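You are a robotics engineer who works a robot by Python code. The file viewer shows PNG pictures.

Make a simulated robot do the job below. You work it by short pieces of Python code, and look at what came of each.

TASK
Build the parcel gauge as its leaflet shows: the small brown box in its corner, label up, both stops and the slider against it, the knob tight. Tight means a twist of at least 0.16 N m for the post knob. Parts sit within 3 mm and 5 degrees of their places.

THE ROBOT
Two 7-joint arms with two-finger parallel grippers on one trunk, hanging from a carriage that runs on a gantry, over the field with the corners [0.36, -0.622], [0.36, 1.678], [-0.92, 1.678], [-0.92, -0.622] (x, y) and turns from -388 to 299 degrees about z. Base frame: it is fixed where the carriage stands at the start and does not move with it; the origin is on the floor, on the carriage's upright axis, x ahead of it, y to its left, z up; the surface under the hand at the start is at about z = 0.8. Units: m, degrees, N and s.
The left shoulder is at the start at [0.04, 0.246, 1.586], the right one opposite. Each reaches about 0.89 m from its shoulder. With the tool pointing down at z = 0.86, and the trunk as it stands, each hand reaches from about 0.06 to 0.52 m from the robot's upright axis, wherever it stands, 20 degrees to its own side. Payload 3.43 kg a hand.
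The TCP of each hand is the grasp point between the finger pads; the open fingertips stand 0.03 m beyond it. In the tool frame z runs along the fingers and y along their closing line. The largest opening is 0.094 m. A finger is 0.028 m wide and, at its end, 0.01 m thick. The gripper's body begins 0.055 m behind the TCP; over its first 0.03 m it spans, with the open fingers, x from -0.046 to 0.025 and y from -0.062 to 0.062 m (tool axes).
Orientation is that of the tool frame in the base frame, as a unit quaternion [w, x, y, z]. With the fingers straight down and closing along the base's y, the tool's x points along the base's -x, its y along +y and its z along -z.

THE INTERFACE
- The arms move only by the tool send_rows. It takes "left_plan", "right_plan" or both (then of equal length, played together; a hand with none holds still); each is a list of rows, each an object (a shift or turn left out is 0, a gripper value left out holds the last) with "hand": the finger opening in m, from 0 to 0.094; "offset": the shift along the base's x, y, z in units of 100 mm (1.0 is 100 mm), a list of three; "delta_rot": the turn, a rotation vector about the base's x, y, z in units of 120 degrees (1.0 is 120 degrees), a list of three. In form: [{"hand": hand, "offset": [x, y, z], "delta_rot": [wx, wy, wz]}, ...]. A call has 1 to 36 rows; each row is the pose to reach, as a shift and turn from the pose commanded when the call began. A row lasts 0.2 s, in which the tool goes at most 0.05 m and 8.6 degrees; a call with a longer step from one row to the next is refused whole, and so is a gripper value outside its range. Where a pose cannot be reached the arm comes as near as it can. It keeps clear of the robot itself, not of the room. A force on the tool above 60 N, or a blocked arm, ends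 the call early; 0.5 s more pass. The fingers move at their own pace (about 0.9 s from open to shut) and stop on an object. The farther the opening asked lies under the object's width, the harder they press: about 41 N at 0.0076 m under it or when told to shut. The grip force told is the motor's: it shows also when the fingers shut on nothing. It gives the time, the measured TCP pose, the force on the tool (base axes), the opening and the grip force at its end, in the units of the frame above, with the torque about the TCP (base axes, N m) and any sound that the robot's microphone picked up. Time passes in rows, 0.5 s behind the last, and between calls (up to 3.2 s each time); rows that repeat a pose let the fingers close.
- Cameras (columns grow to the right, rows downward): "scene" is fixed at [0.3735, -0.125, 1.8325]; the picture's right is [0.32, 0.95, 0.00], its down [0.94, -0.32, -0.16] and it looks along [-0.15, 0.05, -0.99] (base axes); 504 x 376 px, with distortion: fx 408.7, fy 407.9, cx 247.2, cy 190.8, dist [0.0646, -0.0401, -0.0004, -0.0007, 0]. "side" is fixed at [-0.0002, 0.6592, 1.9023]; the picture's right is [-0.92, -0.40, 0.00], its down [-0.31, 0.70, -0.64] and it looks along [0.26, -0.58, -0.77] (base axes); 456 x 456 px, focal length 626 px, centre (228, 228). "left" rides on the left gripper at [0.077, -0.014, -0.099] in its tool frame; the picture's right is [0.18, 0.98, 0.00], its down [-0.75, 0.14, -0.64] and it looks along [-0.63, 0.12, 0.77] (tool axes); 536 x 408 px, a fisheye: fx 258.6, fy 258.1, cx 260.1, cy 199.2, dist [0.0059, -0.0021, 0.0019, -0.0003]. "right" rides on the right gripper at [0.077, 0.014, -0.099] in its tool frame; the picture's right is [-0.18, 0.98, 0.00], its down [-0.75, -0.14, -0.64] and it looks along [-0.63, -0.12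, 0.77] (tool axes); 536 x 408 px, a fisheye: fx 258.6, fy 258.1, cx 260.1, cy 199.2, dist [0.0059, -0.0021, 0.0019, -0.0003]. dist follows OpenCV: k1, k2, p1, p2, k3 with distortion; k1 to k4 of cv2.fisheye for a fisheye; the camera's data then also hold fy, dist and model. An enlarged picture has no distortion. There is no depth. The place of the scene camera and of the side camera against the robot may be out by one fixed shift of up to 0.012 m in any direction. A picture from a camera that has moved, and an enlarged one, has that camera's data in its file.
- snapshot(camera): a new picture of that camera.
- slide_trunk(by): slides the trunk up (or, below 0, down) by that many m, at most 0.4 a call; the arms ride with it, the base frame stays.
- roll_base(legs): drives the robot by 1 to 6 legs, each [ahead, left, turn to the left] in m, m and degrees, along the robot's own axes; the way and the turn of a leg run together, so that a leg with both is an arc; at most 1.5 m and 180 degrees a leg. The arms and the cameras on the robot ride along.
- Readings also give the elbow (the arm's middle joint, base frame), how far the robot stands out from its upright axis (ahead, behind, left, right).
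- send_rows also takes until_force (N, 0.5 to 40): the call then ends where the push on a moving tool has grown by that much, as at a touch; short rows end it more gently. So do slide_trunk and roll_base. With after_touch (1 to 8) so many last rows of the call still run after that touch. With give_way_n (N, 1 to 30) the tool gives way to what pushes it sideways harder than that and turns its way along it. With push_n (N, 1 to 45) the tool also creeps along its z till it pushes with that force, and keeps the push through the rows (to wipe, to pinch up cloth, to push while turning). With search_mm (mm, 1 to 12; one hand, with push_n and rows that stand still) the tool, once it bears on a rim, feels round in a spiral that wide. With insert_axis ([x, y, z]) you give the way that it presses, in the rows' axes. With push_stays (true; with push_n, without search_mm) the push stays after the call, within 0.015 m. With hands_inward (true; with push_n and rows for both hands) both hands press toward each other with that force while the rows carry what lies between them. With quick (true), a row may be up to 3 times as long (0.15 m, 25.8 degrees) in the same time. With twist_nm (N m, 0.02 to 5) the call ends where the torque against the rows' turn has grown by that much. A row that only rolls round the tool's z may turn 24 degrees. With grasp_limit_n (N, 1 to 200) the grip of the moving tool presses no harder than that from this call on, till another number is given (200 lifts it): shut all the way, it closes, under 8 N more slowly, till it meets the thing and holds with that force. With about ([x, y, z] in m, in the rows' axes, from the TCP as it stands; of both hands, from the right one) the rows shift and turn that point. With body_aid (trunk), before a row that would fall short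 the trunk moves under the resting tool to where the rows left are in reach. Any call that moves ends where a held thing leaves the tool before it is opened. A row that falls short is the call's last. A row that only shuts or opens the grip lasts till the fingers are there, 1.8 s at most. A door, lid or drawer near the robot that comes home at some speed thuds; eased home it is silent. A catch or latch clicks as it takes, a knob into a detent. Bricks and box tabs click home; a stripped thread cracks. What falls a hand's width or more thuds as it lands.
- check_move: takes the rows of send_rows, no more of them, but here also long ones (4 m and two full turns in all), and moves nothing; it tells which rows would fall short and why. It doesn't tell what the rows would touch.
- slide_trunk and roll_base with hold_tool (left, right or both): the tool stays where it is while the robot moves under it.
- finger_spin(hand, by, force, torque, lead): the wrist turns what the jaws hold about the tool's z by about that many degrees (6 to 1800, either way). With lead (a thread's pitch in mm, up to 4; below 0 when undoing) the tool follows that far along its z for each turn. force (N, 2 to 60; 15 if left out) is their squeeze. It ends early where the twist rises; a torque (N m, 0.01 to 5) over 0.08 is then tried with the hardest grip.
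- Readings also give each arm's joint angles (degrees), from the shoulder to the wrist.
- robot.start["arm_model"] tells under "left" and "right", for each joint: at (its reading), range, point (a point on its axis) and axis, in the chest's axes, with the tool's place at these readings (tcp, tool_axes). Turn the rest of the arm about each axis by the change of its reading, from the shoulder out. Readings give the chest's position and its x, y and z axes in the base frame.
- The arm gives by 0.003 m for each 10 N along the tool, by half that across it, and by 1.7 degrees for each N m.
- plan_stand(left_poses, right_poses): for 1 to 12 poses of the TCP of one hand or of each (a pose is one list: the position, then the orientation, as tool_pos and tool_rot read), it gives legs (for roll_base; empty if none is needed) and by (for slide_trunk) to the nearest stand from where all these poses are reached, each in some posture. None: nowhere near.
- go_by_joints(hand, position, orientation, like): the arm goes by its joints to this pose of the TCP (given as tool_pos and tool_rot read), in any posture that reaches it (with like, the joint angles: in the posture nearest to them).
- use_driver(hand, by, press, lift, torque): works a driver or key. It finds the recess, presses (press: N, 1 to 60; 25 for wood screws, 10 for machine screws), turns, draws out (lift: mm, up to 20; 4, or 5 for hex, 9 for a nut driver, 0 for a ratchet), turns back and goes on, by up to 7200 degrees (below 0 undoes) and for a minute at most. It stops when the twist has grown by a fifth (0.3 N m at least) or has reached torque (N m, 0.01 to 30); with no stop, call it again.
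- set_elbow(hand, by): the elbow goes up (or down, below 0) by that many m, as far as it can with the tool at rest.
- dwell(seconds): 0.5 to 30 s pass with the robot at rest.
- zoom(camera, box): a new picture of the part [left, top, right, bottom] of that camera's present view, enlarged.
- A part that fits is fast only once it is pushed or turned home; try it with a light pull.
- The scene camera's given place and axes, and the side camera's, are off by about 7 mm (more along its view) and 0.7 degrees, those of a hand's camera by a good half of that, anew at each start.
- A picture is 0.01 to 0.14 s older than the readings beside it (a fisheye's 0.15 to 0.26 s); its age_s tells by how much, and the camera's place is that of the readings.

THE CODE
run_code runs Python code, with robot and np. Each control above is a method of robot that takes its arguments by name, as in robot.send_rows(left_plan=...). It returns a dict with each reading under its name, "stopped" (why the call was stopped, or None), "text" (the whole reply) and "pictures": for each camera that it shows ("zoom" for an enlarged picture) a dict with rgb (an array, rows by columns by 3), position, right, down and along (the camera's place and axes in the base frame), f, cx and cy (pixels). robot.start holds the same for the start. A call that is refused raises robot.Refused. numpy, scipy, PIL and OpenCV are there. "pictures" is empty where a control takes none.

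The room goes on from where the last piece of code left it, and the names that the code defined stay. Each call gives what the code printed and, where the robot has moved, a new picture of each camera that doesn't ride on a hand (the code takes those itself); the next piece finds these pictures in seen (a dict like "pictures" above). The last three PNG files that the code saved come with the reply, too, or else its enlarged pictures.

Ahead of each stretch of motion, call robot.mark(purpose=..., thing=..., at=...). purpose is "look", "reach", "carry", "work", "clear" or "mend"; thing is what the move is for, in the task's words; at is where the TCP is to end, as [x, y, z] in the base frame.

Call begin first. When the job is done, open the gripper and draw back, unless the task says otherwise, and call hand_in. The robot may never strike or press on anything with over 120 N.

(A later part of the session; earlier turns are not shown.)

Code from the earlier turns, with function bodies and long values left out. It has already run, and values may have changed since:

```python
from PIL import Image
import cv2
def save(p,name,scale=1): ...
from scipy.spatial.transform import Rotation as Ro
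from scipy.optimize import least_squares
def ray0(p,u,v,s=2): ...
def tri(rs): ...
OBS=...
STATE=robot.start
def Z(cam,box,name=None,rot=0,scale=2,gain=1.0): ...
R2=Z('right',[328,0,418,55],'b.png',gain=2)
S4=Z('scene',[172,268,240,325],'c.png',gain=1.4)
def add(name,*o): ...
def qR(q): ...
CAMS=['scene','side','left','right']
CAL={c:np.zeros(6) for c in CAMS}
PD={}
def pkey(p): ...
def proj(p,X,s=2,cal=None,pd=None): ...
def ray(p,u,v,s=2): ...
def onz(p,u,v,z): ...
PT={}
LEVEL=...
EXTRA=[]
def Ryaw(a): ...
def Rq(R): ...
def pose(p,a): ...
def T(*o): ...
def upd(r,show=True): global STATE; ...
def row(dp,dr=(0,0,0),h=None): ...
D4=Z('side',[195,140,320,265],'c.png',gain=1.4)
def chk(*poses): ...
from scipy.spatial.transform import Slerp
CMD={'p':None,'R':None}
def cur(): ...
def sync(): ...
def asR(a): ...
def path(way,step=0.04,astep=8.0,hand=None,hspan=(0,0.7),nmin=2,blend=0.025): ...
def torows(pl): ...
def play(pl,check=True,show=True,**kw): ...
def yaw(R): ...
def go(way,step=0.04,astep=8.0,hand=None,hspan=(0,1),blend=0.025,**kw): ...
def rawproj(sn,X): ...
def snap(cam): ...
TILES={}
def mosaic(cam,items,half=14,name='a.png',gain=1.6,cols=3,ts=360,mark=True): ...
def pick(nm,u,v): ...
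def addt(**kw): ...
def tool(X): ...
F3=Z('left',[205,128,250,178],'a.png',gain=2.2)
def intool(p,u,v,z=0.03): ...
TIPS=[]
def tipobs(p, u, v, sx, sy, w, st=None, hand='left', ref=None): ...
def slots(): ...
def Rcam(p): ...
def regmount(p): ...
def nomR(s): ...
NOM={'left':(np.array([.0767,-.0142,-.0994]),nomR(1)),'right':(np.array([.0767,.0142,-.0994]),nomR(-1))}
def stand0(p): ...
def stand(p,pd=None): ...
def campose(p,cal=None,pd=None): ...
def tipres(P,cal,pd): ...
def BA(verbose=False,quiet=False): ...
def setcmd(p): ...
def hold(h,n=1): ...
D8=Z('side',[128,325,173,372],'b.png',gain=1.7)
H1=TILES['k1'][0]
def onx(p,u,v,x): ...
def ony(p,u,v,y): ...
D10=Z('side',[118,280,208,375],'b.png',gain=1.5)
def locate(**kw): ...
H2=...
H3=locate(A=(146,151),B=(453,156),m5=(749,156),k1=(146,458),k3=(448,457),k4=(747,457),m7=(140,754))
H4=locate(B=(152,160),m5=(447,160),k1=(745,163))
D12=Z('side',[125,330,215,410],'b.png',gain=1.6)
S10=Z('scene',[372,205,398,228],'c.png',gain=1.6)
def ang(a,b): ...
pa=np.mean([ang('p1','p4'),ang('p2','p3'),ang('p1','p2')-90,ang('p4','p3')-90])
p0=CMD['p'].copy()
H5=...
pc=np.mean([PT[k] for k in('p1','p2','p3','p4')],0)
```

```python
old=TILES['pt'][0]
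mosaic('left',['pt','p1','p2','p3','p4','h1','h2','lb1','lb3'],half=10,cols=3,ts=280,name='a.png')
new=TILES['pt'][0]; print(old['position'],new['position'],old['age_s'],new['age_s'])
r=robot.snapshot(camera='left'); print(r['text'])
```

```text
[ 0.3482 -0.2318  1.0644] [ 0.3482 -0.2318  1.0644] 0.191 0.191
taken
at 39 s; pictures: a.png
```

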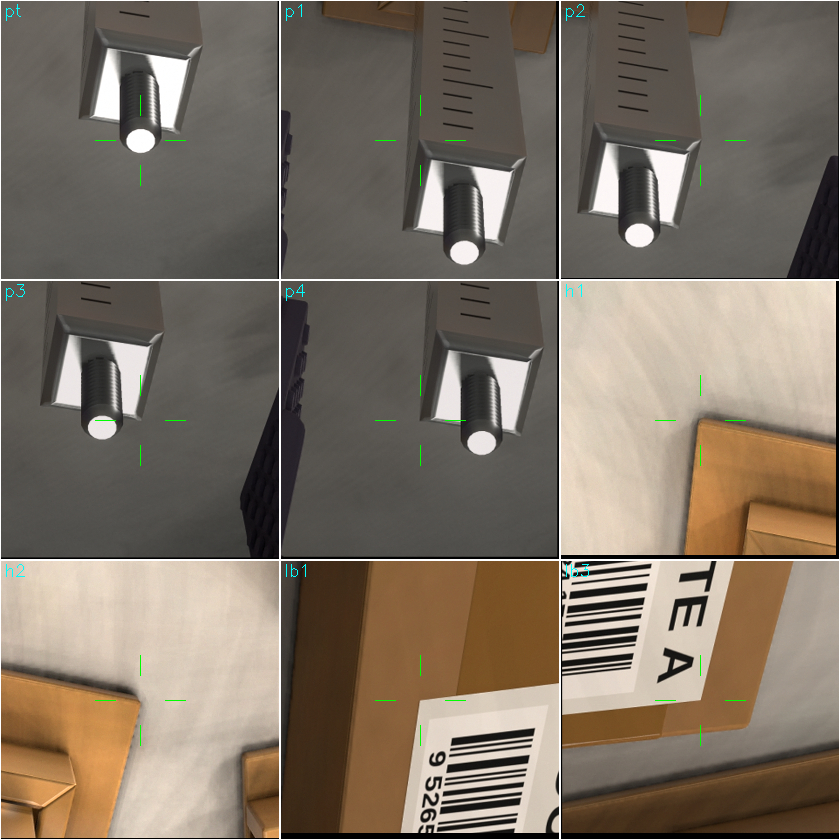

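```python
import inspect
PSIG={pkey(p):np.array([.0008,.0008,.003]) for p in (F3,H1,H2,H3,H4,H5)}
def BA(verbose=False,quiet=False):
    names=[k for k in OBS if len(OBS[k])>=2]
    X0=np.array([PT[k] if k in PT else tri([ray(*a) for a in OBS[k]])[0] for k in names])
    pics={}
    for i,k in enumerate(names):
        for p,u,v in OBS[k]: e=pics.setdefault(id(p),[p,[],[],[]]); e[1].append(i); e[2].append((u,v)); e[3].append(k)
    keys=sorted({pkey(v[0]) for v in pics.values() if v[0]['cam'] in NOM}|{pkey(t[3]) for t in TIPS})
    nc=24+6*len(keys)
    def unpack(x):
        return {c:x[6*i:6*i+6] for i,c in enumerate(CAMS)},{k:x[24+6*i:30+6*i] for i,k in enumerate(keys)},x[nc:].reshape(-1,3)
    sig={}
    for k,(p,ii,uv,ks) in pics.items():
        dist=np.linalg.norm(X0[ii]-p['position'],axis=1); sig[k]=np.hypot(1.3,0.00018/dist*2*p['f'])[:,None]
    grp={}
    for k,v in pics.items(): grp.setdefault(pkey(v[0]),[]).append(k)
    G=[]
    for ks in grp.values():
        G.append((pics[ks[0]][0],np.concatenate([pics[k][1] for k in ks]),np.concatenate([(np.array(pics[k][2])/2-[pics[k][0]['cx'],pics[k][0]['cy']])/pics[k][0]['f'] for k in ks]),np.concatenate([sig[k]/2/pics[k][0]['f'] for k in ks]),sum([pics[k][3] for k in ks],[])))
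    def res(x,det=False):
        cal,pd,X=unpack(x); r=[]; D=[]
        for p,ii,uv,sg,ks in G:
            o,R=campose(p,cal,pd); c=(X[ii]-o)@R; e=(c[:,:2]/c[:,2:]-uv)/sg; r.append(e.ravel())
            if det: D+=[(kk,p['cam'],ee) for kk,ee in zip(ks,e)]
        for c in CAMS:
            sp,sr=(0.008,0.008) if c in('scene','side') else (0.003,0.005)
            r.append(cal[c][:3]/sp); r.append(cal[c][3:]/sr)
        for k in keys: r.append(pd[k][:3]/PSIG.get(k,0.0005)); r.append(pd[k][3:]/0.0017)
        P=dict(zip(names,X))
        for g in LEVEL:
            z=np.array([P[k][2] for k in g if k in P])
            if len(z)>1: r.append((z-z.mean())/0.0003)
        for f in EXTRA: r.append(np.atleast_1d(f(P,cal,pd)))
        return D if det else np.concatenate(r)
    x0=np.concatenate([CAL[c] for c in CAMS]+[PD.get(k,np.zeros(6)) for k in keys]+[X0.ravel()])
    s=least_squares(res,x0,loss='soft_l1',f_scale=1.5,x_scale=0.001,max_nfev=12,ftol=1e-4)
    cal,pd,X=unpack(s.x); CAL.update(cal); PD.update(pd); PT.update(zip(names,X))
    D=res(s.x,True); print('rms sig',np.sqrt(np.mean([e@e/2 for _,_,e in D])))
    for k,c,e in D:
        if np.linalg.norm(e)>4: print(' out',k,c,e)
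    if not quiet:
        for c in CAMS: print(c,CAL[c][:3]*1000,np.degrees(CAL[c][3:]))
    if verbose:
        for k in names: print(k,PT[k])
BA(); pc=np.mean([PT[k] for k in('p1','p2','p3','p4')],0); print(pc,slots(),stand(H5)[0])
def soft(pl,fr=0.15):
    # ease into the last pose with one small last row
    if len(pl)<2: return pl
    a,b=pl[-2],pl[-1]; Rm=Slerp([0,1],Ro.from_matrix([a[1],b[1]]))(1-fr).as_matrix()
    return pl[:-1]+[(b[0]+(a[0]-b[0])*fr,Rm,b[2]),b]
CMD['p']=(CMD['p']+cur()[0]+np.r_[stand(H5)[0][:2],0.9655])/3
pl=path([([pc[0],pc[1],0.917],pa)],step=0.02)
pl.append((pl[-1][0],pl[-1][1],0.0))
r=play(pl)
r=robot.snapshot(camera='left'); save(r['pictures']['left'],'a.png',1.5)
```

```text
rms sig 0.7938906638130052
scene [ 5.3875  0.495  -1.5483] [ 0.3776 -0.2314 -0.2769]
side [ 0.2164  8.5836 11.0863] [ 0.0762 -0.4724 -0.0349]
left [-1.9254 -4.3344 -3.3109] [ 0.0425 -0.1876  0.0197]
right [-1.6915 -0.2278 -3.8608] [-0.1056 -0.0225 -0.0589]
[ 0.4244 -0.2477  0.9336] {'Y1': array([0.3784, 0.0682, 0.8164]), 'Y2': array([0.3784, 0.1637, 0.8164]), 'B': array([0.2752, 0.2163, 0.8164]), 'K': array([0.4064, 0.1735, 0.8442])} [ 0.4249 -0.2484  0.9711]
time_s: 40.7 | left_tool_pos: [0.4255, -0.2465, 0.9177] | left_tool_rot: [0.001, 0.189, 0.982, -0.001] | left_contact_force: [0.0, -0.1, 0.4] | left_torque: [0.0, 0.07, -0.01] | left_grip_width: 0.0156 | left_grasp_force: 41.1 | left_joint angles: [47.2, -10.9, -81.7, 37.7, -61.3, -36.3, 104.1] | left joints allow a turn about the tool's z of: [320.0, -120.0] | chest position: [-0.0011, -0.1686, 1.5158]
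  err mm [1.0721 1.1763 0.7   ] deg [-0.134  -0.0911 -0.1825] yaw -21.79
at 41 s; pictures: scene, side, a.png
```

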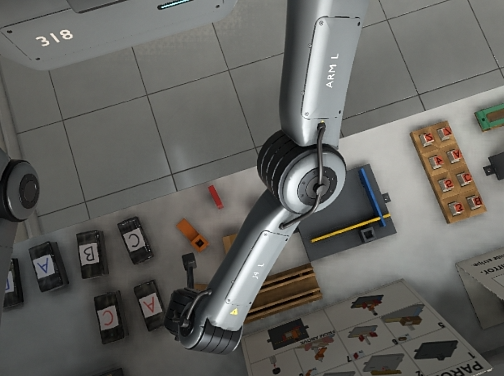

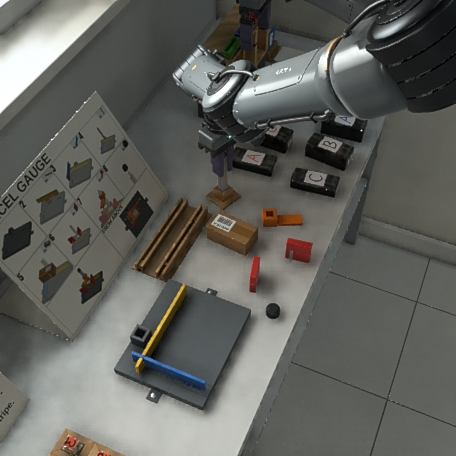

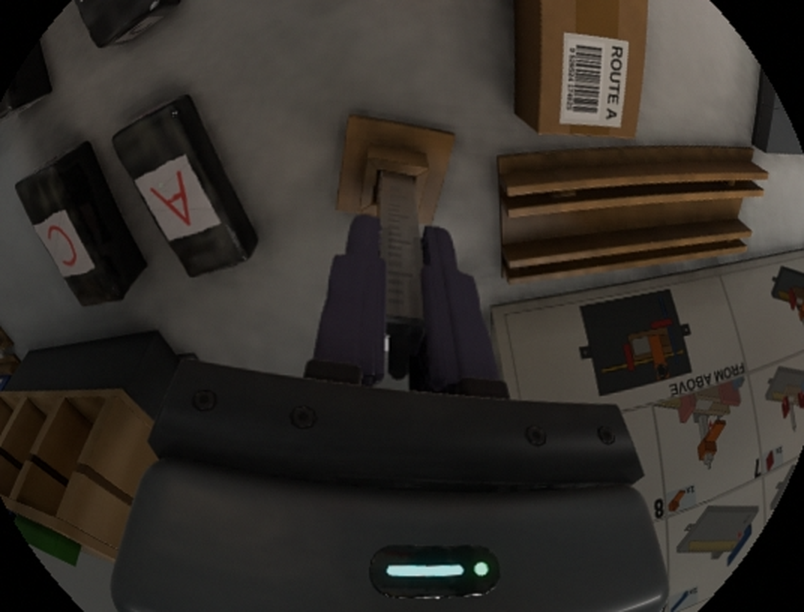

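```python
CMD['p']=(CMD['p']+cur()[0])/2; p0=CMD['p'].copy(); K=slots()['K']
robot.mark(purpose='carry',thing='post',at=[float(K[0]),float(K[1]),0.925])
pl=soft(path([([p0[0],p0[1],0.985],pa),([K[0],K[1],0.988],0),([K[0],K[1],0.966],0)],step=0.033,blend=0.016))
r=play(pl)
r=robot.snapshot(camera='left'); save(r['pictures']['left'],'a.png',1.5)
D14=Z('side',[112,295,172,355],'b.png',gain=1.5)
S11=Z('scene',[348,215,392,250],'c.png',gain=1.5)
```

```text
time_s: 44.6 | left_tool_pos: [0.4037, 0.174, 0.9653] | left_tool_rot: [0.002, 0.001, 1.0, -0.002] | left_contact_force: [-0.3, 0.1, -0.2] | left_torque: [0.0, 0.02, 0.04] | left_grip_width: 0.0156 | left_grasp_force: 40.9 | left_joint angles: [46.3, 54.2, -80.6, 88.5, -60.7, -23.0, 116.0] | left joints allow a turn about the tool's z of: [310.0, -60.0] | chest position: [-0.001, -0.1686, 1.516]
  err mm [-2.6871  0.5173 -0.7   ] deg [-0.2292 -0.2292 -0.1146] yaw -0.11
at 45 s; pictures: scene, side, a.png, b.png, c.png
```

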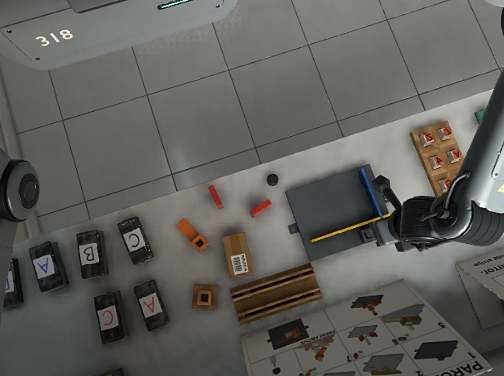

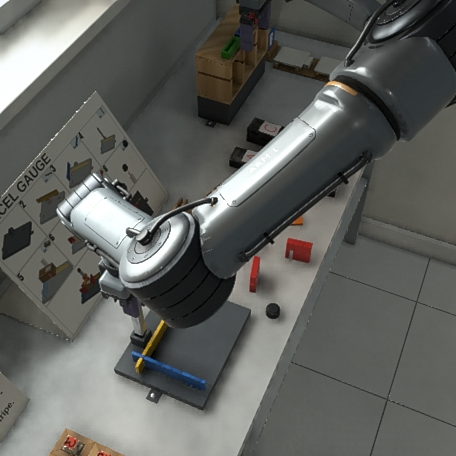

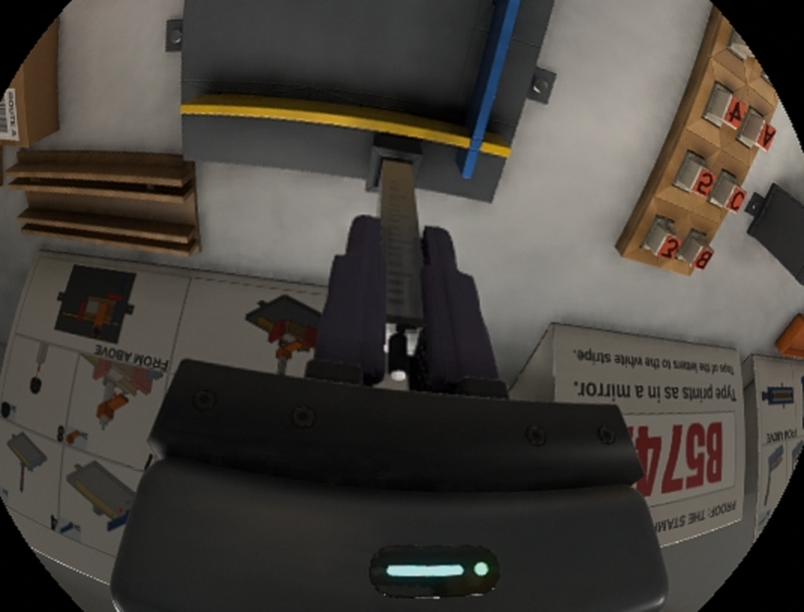

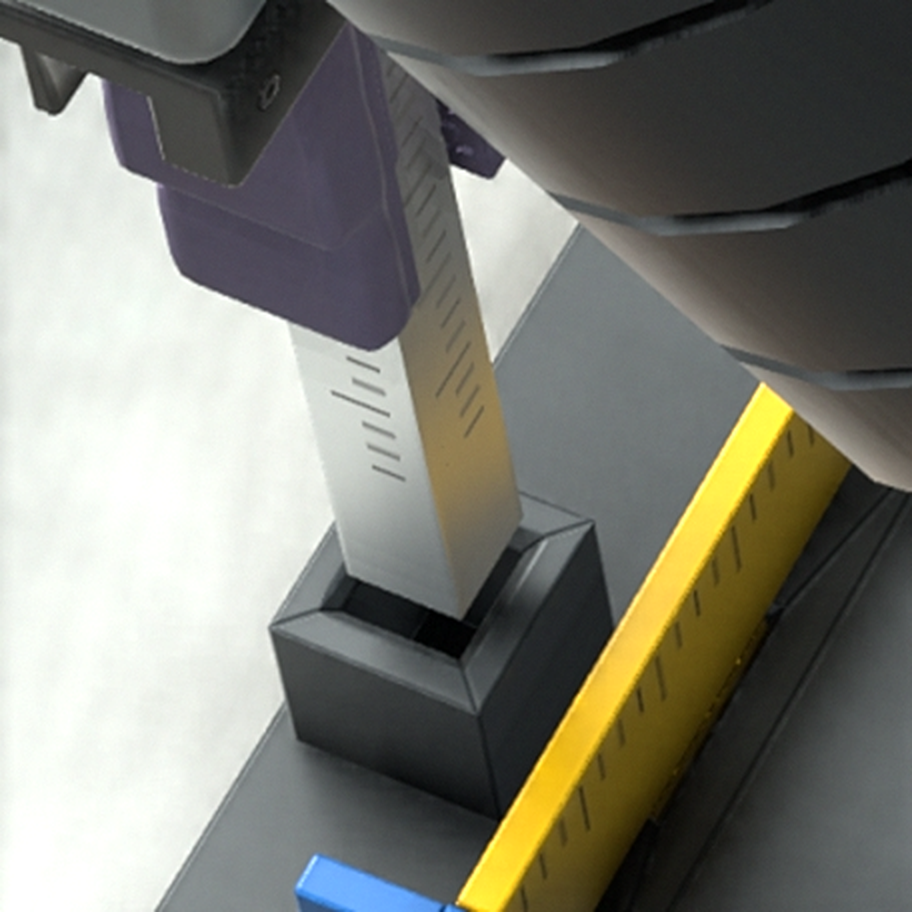

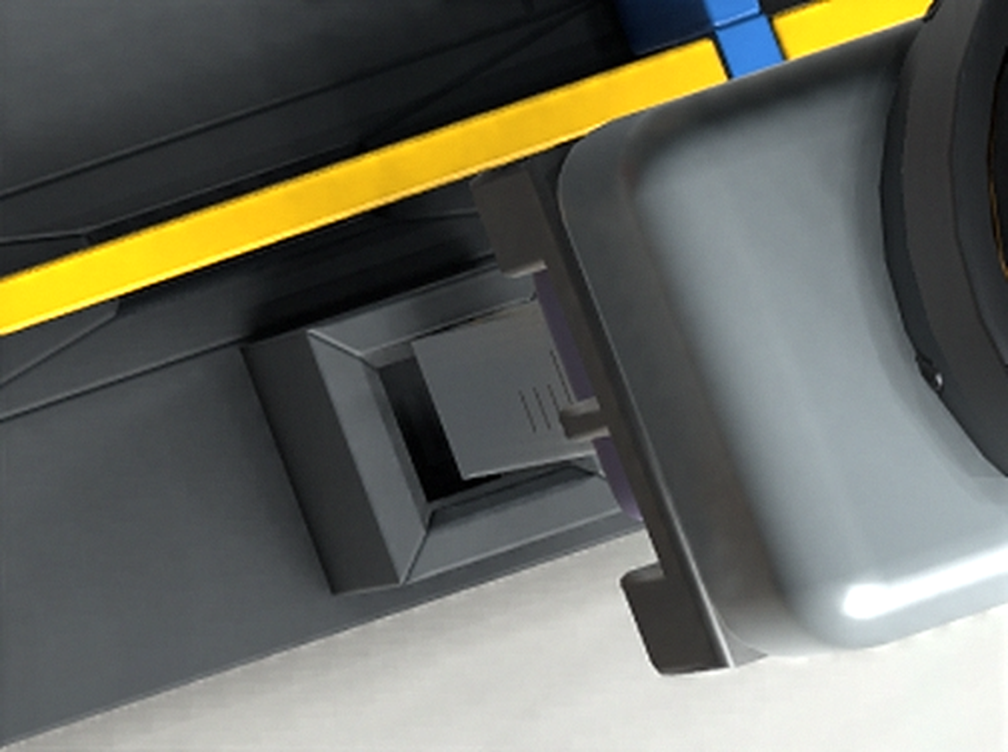

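```python
c1,e=T((D14,523,522),(S11,411,343)); print(c1,e); z=c1[2]
cs=np.array([c1,onz(D14,461,620,z),onz(D14,347,572,z),onz(S11,461,478,z)]); print(cs,cs.mean(0))
print(T((D14,594,521),(S11,309,329)),PT['k1'],onz(D14,482,716,K[2]),PT['k2'],onz(D14,271,627,K[2]),PT['k3'],onz(S11,400,585,K[2]),PT['k4'],K)
print(STATE['left_elbow'])
L5=Z('left',[235,85,300,225],'a.png',gain=2)
```

```text
[0.3963 0.1666 0.8532] [0.1, 0.1]
[[0.3963 0.1666 0.8532]
 [0.3965 0.1819 0.8532]
 [0.4128 0.1817 0.8532]
 [0.4121 0.1665 0.8532]] [0.4044 0.1742 0.8532]
(array([0.3914, 0.1588, 0.8447]), [0.1, 0.1]) [0.3914 0.1586 0.8442] [0.391  0.1885 0.8442] [0.3915 0.1884 0.8439] [0.4212 0.1882 0.8442] [0.4213 0.1883 0.8442] [0.4213 0.1584 0.8442] [0.4212 0.1585 0.8442] [0.4064 0.1735 0.8442]
[0.2087, 0.3345, 1.3651]
at 45 s; pictures: a.png
```

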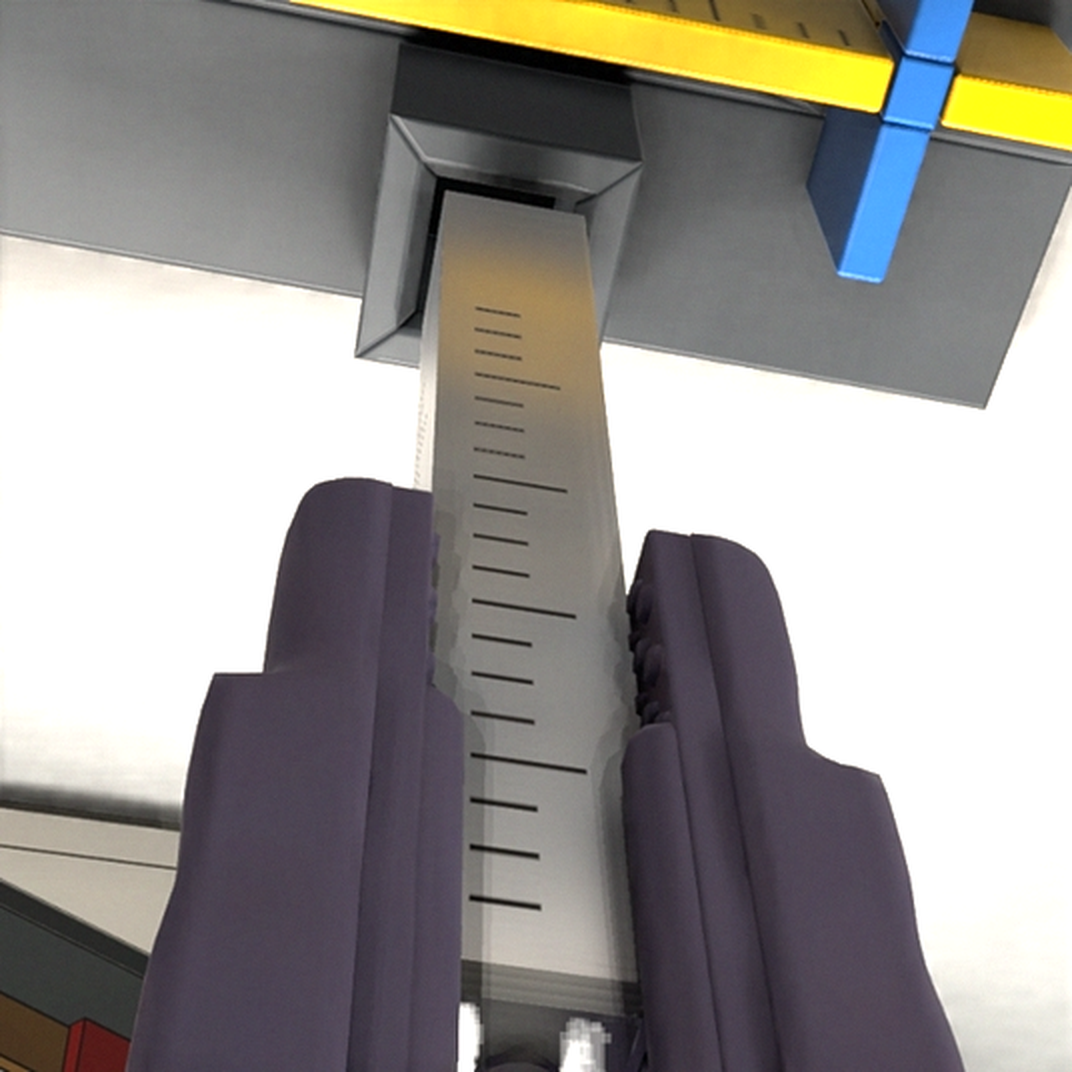

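```python
p0=CMD['p'].copy(); Rk=CMD['R'].copy(); z0=cur()[0][2]
pl=[(p0+np.array([0.0013,-0.0006,-d]),Rk,None) for d in (0.004,0.009,0.014,0.019,0.024,0.029,0.034,0.039,0.044,0.049,0.054)]
r=play(pl,until_force=12)
print(cur()[0][2]-z0)
D15=Z('side',[112,295,172,355],'b.png',gain=1.5)
```

```text
time_s: 47.1 | left_tool_pos: [0.4071, 0.1725, 0.9293] | left_tool_rot: [-0.001, 0.001, 1.0, -0.001] | left_contact_force: [-1.6, 0.2, -0.1] | left_torque: [0.05, 0.17, 0.03] | left_grip_width: 0.0156 | left_grasp_force: 40.8 | left_joint angles: [44.1, 50.3, -81.4, 81.2, -56.6, -22.5, 111.8] | left joints allow a turn about the tool's z of: [310.0, -70.0] | chest position: [-0.0012, -0.1686, 1.5159] | stopped in row 10 (left hand): the force on the tool changed by as much as was asked; the commanded pose now lies on the row's line, as far along as the tool got
STOPPED stopped in row 10 (left hand): the force on the tool changed by as much as was asked; the commanded pose now lies on the row's line, as far along as the tool got
  err mm [0. 0. 0.] deg [0. 0. 0.] yaw -0.11
-0.03600000000000003
at 47 s; pictures: scene, side, b.png
```

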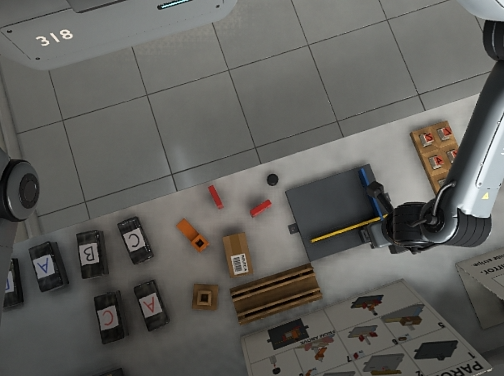

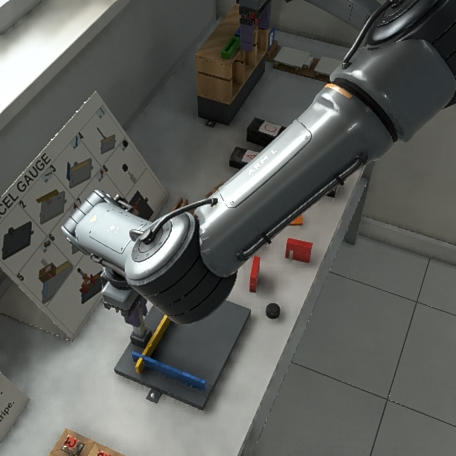

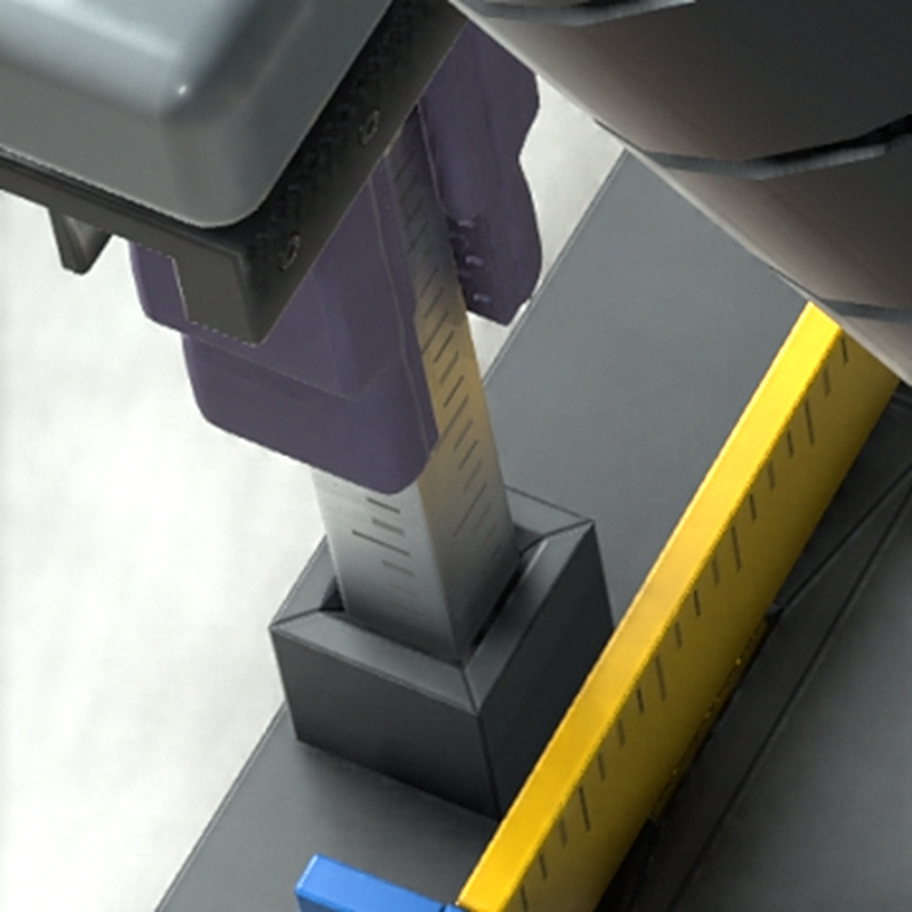

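```python
print(onx(D8,256,203,K[0]+.0086),ony(D8,256,203,K[1]-.0086),ony(D10,238,530,K[1]-.0086))
sc=2
a=np.clip(D8['rgb'][20:150,50:210].astype(float)*4,0,255).astype(np.uint8)
im=cv2.resize(a,None,fx=6,fy=6,interpolation=cv2.INTER_CUBIC)
for z,c in ((0.8164,(0,255,0)),(0.806,(255,0,0))):
    u,v=proj(D8,np.array([K[0]+.0086,K[1]-.0086,z]),1); cv2.circle(im,(int((u-50)*6),int((v-20)*6)),6,c,1)
Image.fromarray(im).save('a.png')
```

```text
[0.415  0.1657 0.8158] [0.4157 0.1649 0.814 ] [0.4153 0.1649 0.8153]
at 47 s; pictures: a.png
```

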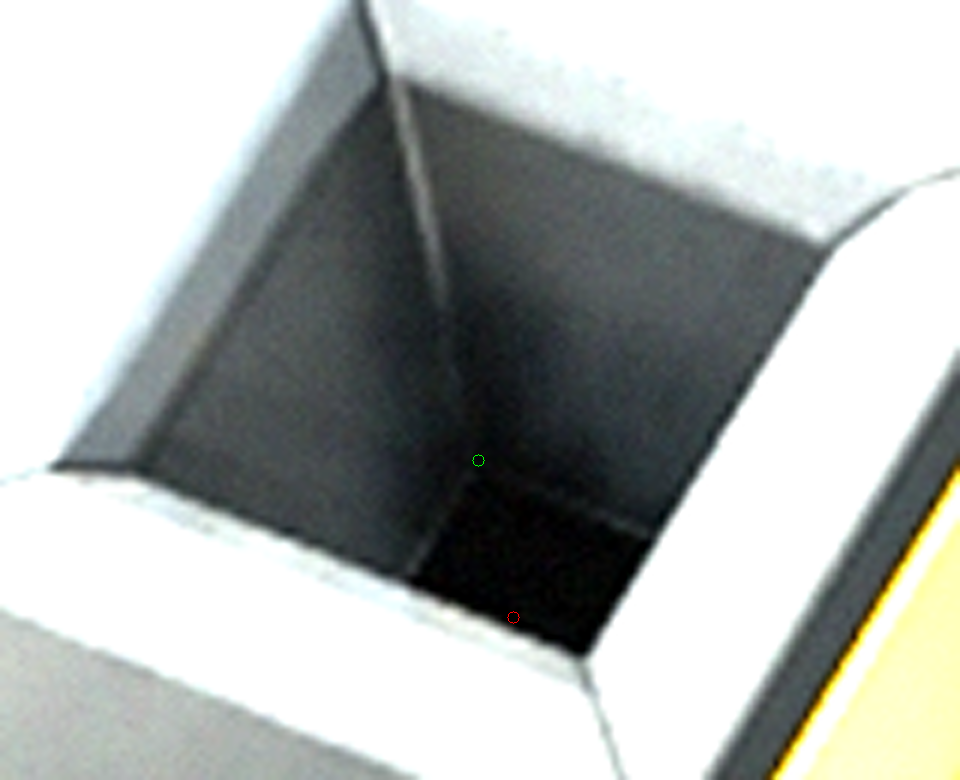

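```python
p0=CMD['p'].copy(); Rk=CMD['R'].copy()
robot.mark(purpose='work',thing='post',at=[float(x) for x in p0])
r=play([(p0+np.array([-0.0005,0,-d]),Rk,None) for d in (0.004,0.008)],check=False)
r=play([(p0+np.array([-0.0005,0,d]),Rk,None) for d in (-0.003,0.001,0.0025)],check=False)
D16=Z('side',[112,295,172,355],'b.png',gain=1.5)
```

```text
time_s: 47.7 | left_tool_pos: [0.4075, 0.1728, 0.9291] | left_tool_rot: [-0.002, 0.001, 1.0, -0.003] | left_contact_force: [-6.5, -0.7, 24.8] | left_torque: [0.04, 0.38, 0.01] | left_grip_width: 0.0156 | left_grasp_force: 41.2 | left_joint angles: [44.0, 50.1, -81.2, 80.8, -56.8, -22.2, 111.5] | left joints allow a turn about the tool's z of: [310.0, -70.0] | chest position: [-0.0004, -0.168, 1.5178]
  err mm [0.9 0.3 7.8] deg [-0.2291  0.1148  0.0001] yaw -0.11
time_s: 48.5 | left_tool_pos: [0.4068, 0.1735, 0.9314] | left_tool_rot: [0.001, 0.0, 1.0, -0.003] | left_contact_force: [-0.3, -0.2, -0.6] | left_torque: [0.01, 0.08, 0.01] | left_grip_width: 0.0156 | left_grasp_force: 41.1 | left_joint angles: [43.9, 50.7, -81.0, 81.8, -56.7, -22.8, 111.9] | left joints allow a turn about the tool's z of: [310.0, -70.0] | chest position: [-0.0008, -0.1685, 1.5166]
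  err mm [ 0.2  1.  -0.4] deg [-0.2293 -0.2288  0.115 ] yaw 0.0
at 49 s; pictures: scene, side, b.png
```

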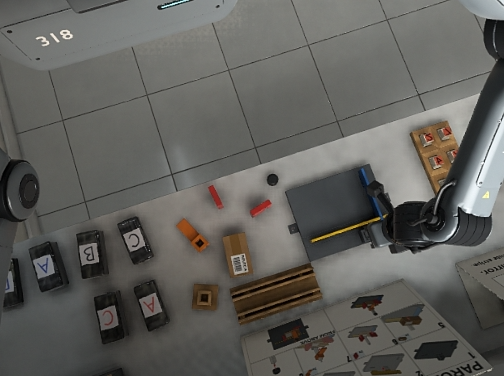

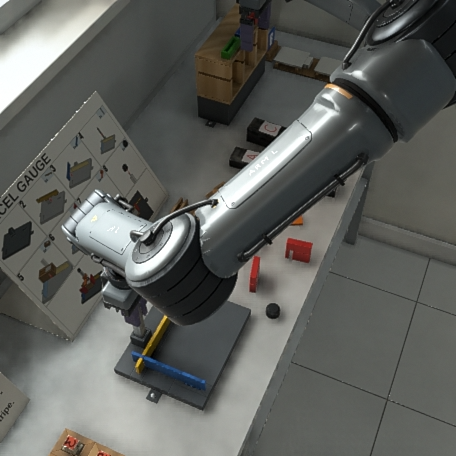

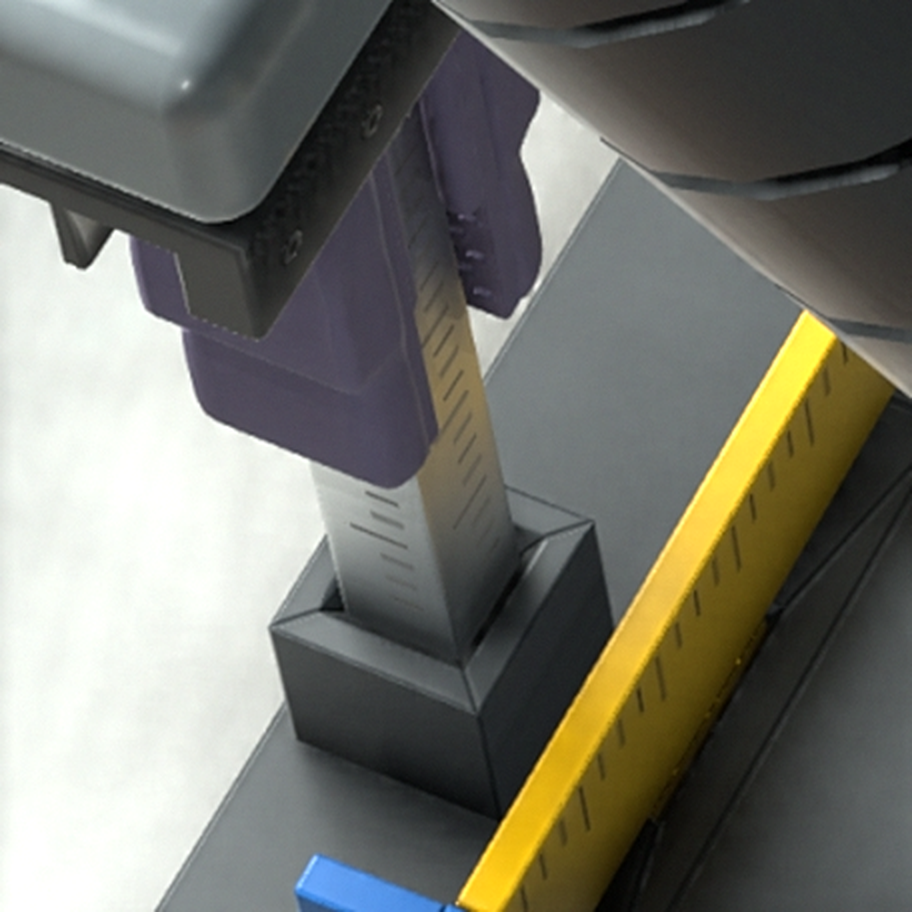

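```python
p0=CMD['p'].copy()
r=play([(p0+np.array([0,0,-d]),Rk,None) for d in (0.002,0.004)],check=False)
bxs=np.array([PT[k] for k in('bx1','bx2','bx3','bx4')]); bc=bxs.mean(0); bxa=np.mean([ang('bx1','bx4'),ang('bx2','bx3'),ang('lb1','lb4'),ang('lb2','lb3')])
print(bxs,bc,bxa,np.linalg.norm(bxs[0]-bxs[3]),np.linalg.norm(bxs[0]-bxs[1]),PT['lb1'][2])
ub=np.array([np.cos(np.radians(bxa)),np.sin(np.radians(bxa)),0]); XG=bc+ub*0.0285
p0=CMD['p'].copy()
robot.mark(purpose='clear',thing='post',at=[float(p0[0]),float(p0[1]),1.01])
r=play(hold(0.045),check=False)
robot.mark(purpose='reach',thing='small brown box',at=[float(XG[0]),float(XG[1]),0.862])
pl=soft(path([([p0[0],p0[1],1.015],0),([0.40,0.08,1.01],-2),([XG[0],XG[1],0.925],bxa),([XG[0],XG[1],0.888],bxa)],step=0.04,blend=0.016,hand=0.078,hspan=(0.35,1)))
r=play(pl)
mosaic('left',['lb1','lb2','lb3','lb4','bx1','bx2','bx3','bx4','sl2'],half=10,cols=3,ts=280,name='a.png')
D17=Z('side',[100,270,190,380],'b.png',gain=1.5)
```

```text
time_s: 49.1 | left_tool_pos: [0.4081, 0.172, 0.9287] | left_tool_rot: [0.001, 0.0, 1.0, -0.003] | left_contact_force: [-1.2, -0.5, 2.9] | left_torque: [0.0, 0.04, -0.01] | left_grip_width: 0.0156 | left_grasp_force: 40.8 | left_joint angles: [43.7, 50.6, -81.0, 81.4, -56.4, -22.6, 111.5] | left joints allow a turn about the tool's z of: [310.0, -70.0] | chest position: [-0.0008, -0.1685, 1.517]
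  err mm [ 1.5 -0.5  0.9] deg [-0.2293 -0.2288  0.115 ] yaw 0.0
[[ 0.3019 -0.1625  0.8399]
 [ 0.3078 -0.1076  0.8399]
 [ 0.4064 -0.1177  0.8399]
 [ 0.4001 -0.1731  0.8402]] [ 0.354  -0.1402  0.84  ] -5.949092716076093 0.09879426617536076 0.055201588833445225 0.8407856184307453
time_s: 49.9 | left_tool_pos: [0.4073, 0.1733, 0.9266] | left_tool_rot: [0.001, 0.0, 1.0, -0.003] | left_contact_force: [-0.2, -0.7, 0.1] | left_mean force: [-0.61, 0.03, 2.12] | left_torque: [0.0, 0.01, 0.02] | left_grip_width: 0.0455 | left_grasp_force: 0.1 | left_joint angles: [43.6, 50.3, -81.1, 81.0, -56.2, -22.5, 111.3] | left joints allow a turn about the tool's z of: [310.0, -70.0] | chest position: [-0.0007, -0.1685, 1.5168]
  err mm [ 0.7  0.8 -1.2] deg [-0.2293 -0.2288  0.115 ] yaw 0.0
time_s: 53.0 | left_tool_pos: [0.3825, -0.1428, 0.8878] | left_tool_rot: [0.004, 0.052, 0.999, 0.002] | left_contact_force: [0.1, 1.0, 1.1] | left_torque: [0.01, 0.03, -0.02] | left_grip_width: 0.0788 | left_grasp_force: 0.1 | left_joint angles: [43.8, 9.8, -88.2, 64.3, -59.8, -37.1, 127.5] | left joints allow a turn about the tool's z of: [340.0, -170.0] | chest position: [-0.0007, -0.1686, 1.5171]
  err mm [ 0.1146  0.3605 -0.2   ] deg [ 0.205  -0.4695 -0.0103] yaw -5.96
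at 53 s; pictures: scene, side, a.png, b.png
```

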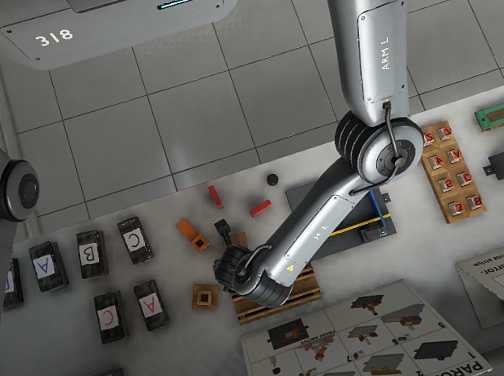

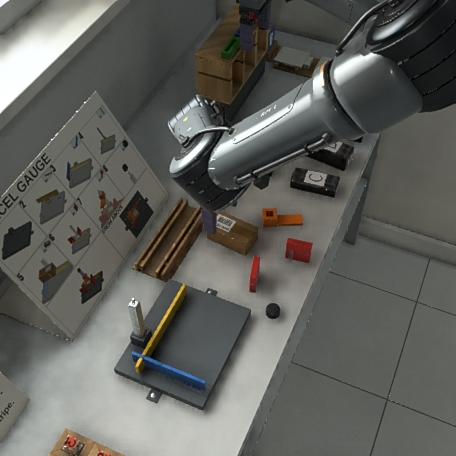

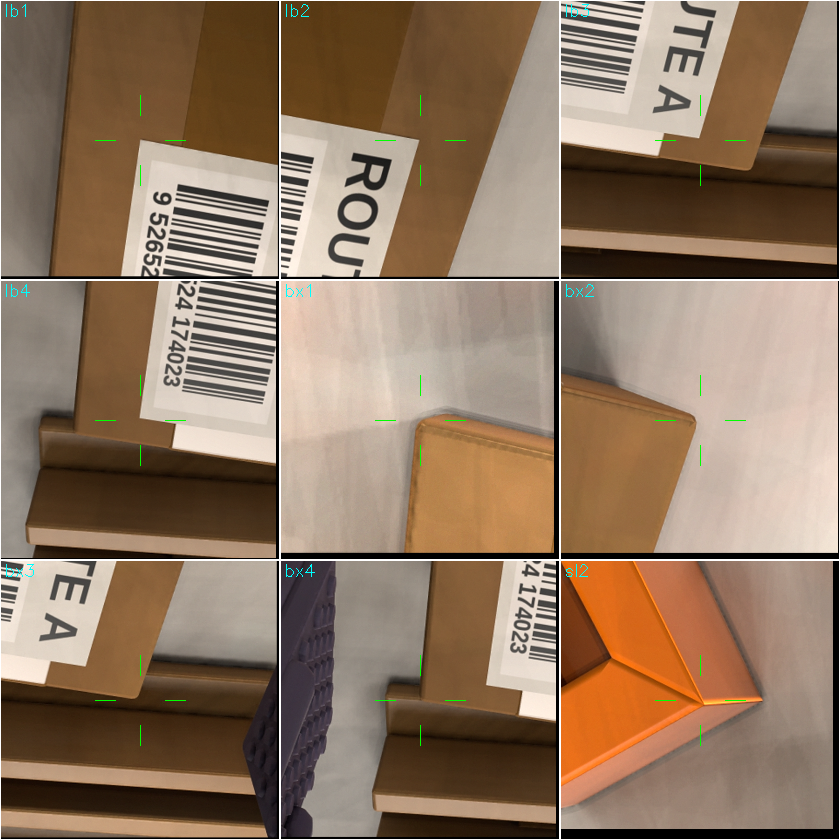

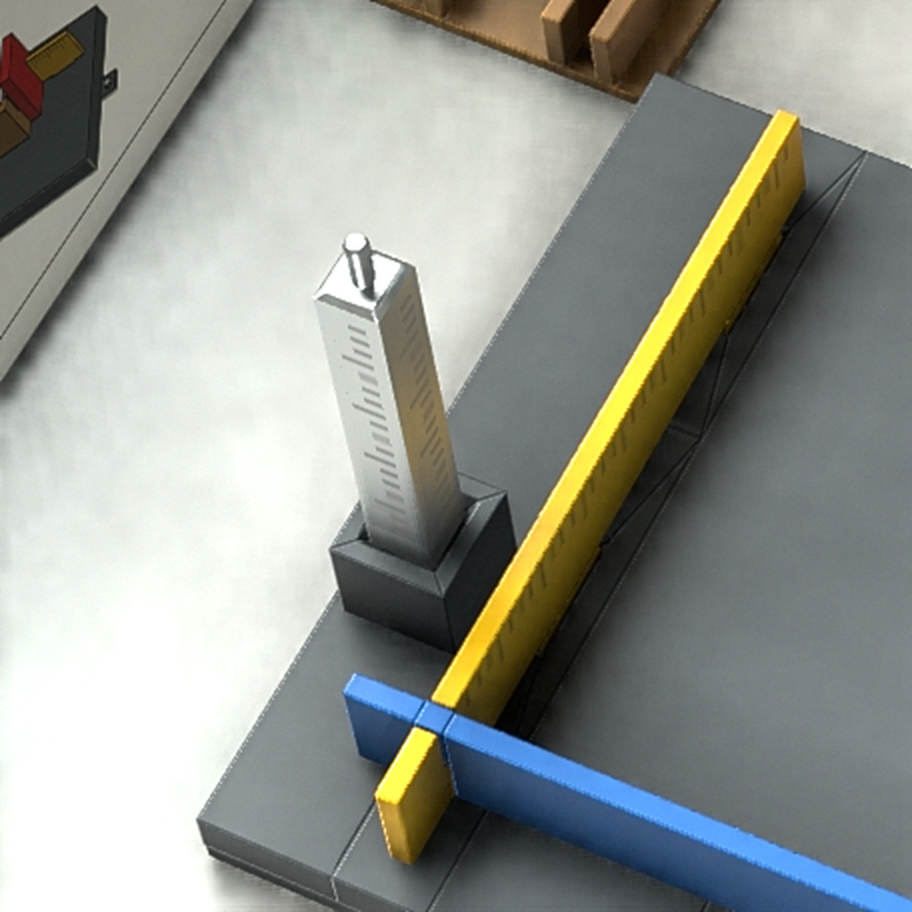

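```python
H6=locate(lb1=(140,140),lb2=(419,139),lb3=(699,138),lb4=(140,417),bx1=(417,425),bx2=(696,420),bx3=(137,698),bx4=(420,700),sl2=(703,704))
CMD['p']=(CMD['p']+stand(H6)[0])/2
CMD['R']=Ro.from_matrix([CMD['R'],stand(H6)[1]]).mean().as_matrix()
pl=soft(path([([XG[0],XG[1],0.8623],bxa)],step=0.014),0.3)
pl.append((pl[-1][0],pl[-1][1],0.0))
r=play(pl,grasp_limit_n=22)
mosaic('left',['lb1','lb2','bx1','bx2','sl2','r2a'],half=10,cols=3,ts=280,name='a.png')
D18=Z('side',[198,200,262,260],'b.png',gain=1.7)
```

```text
stand [ 0.3821 -0.1426  0.8892] yaw -5.94 z [ 0.0091  0.0028 -1.    ] shift [-0.2876  0.1006  0.9454] res mm 0.3129461928780667
time_s: 55.7 | left_tool_pos: [0.3825, -0.1423, 0.8621] | left_tool_rot: [0.0, 0.052, 0.999, -0.001] | left_contact_force: [0.0, -0.5, 0.0] | left_torque: [-0.03, -0.02, -0.03] | left_grip_width: 0.0549 | left_grasp_force: 19.7 | left_joint angles: [42.4, 7.4, -89.2, 57.5, -55.4, -34.6, 122.7] | left joints allow a turn about the tool's z of: [340.0, -170.0] | chest position: [-0.0007, -0.1685, 1.5171]
  err mm [ 0.1146  0.8605 -0.2   ] deg [-0.1144  0.0059 -0.0103] yaw -5.96
outside r2a 435.3666570423252 -16.645602740803128
at 56 s; pictures: scene, side, a.png, b.png
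```

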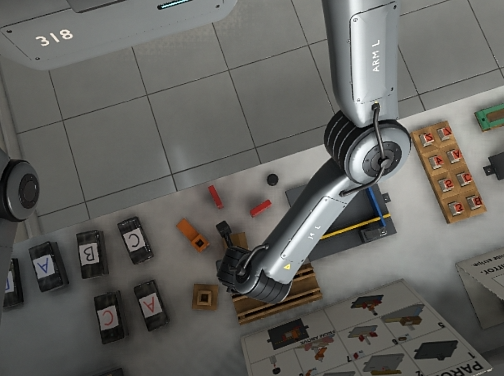

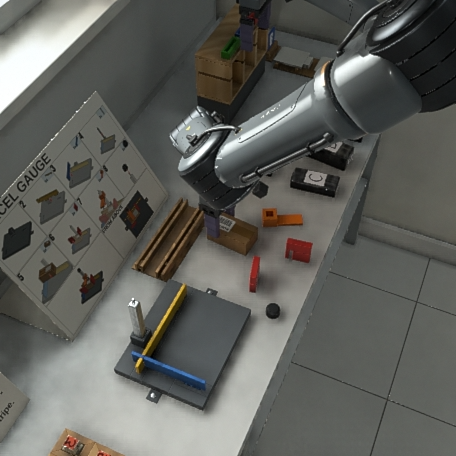

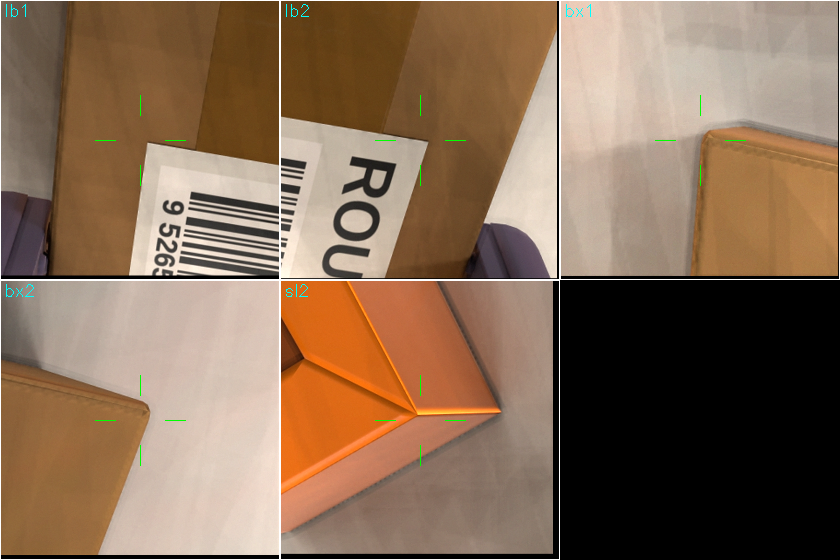

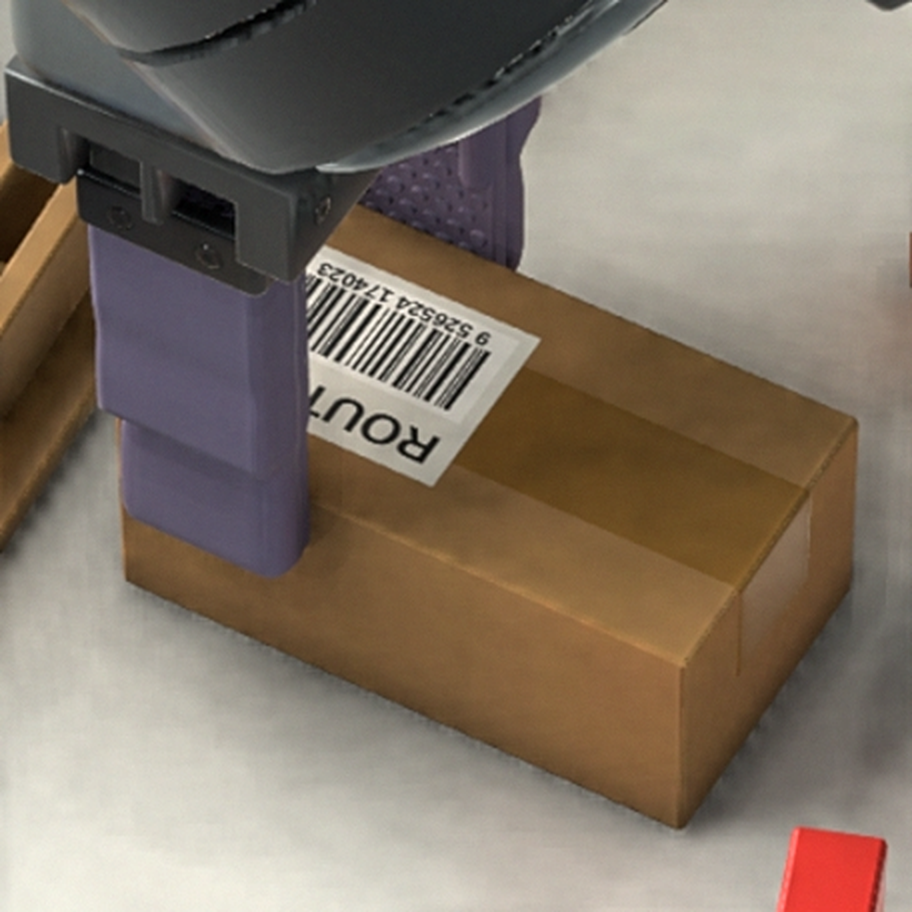

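```python
p0=CMD['p'].copy()
robot.mark(purpose='carry',thing='small brown box',at=[0.3476,0.1356,0.8785])
pl=soft(path([([p0[0],p0[1],0.935],bxa),([0.345,0.09,0.935],-90),([0.3436,0.131,0.918],-90),([0.3436,0.131,0.884],-90)],step=0.03,blend=0.015))
r=play(pl)
r=robot.snapshot(camera='left'); save(r['pictures']['left'],'a.png',2)
D19=Z('side',[120,290,215,385],'b.png',gain=1.6)
```

```text
time_s: 59.8 | left_tool_pos: [0.3432, 0.1319, 0.8836] | left_tool_rot: [-0.001, 0.706, 0.708, 0.0] | left_contact_force: [-0.7, 0.4, -2.0] | left_torque: [-0.02, -0.01, -0.01] | left_grip_width: 0.0549 | left_grasp_force: 19.1 | left_joint angles: [52.9, 46.7, -109.2, 86.8, -41.2, -22.0, 34.8] | left joints allow a turn about the tool's z of: [220.0, -310.0] | chest position: [-0.0008, -0.1686, 1.5164]
  err mm [-0.4  0.9 -0.4] deg [0.081  0.081  0.1621] yaw -89.84
at 60 s; pictures: scene, side, a.png, b.png
```

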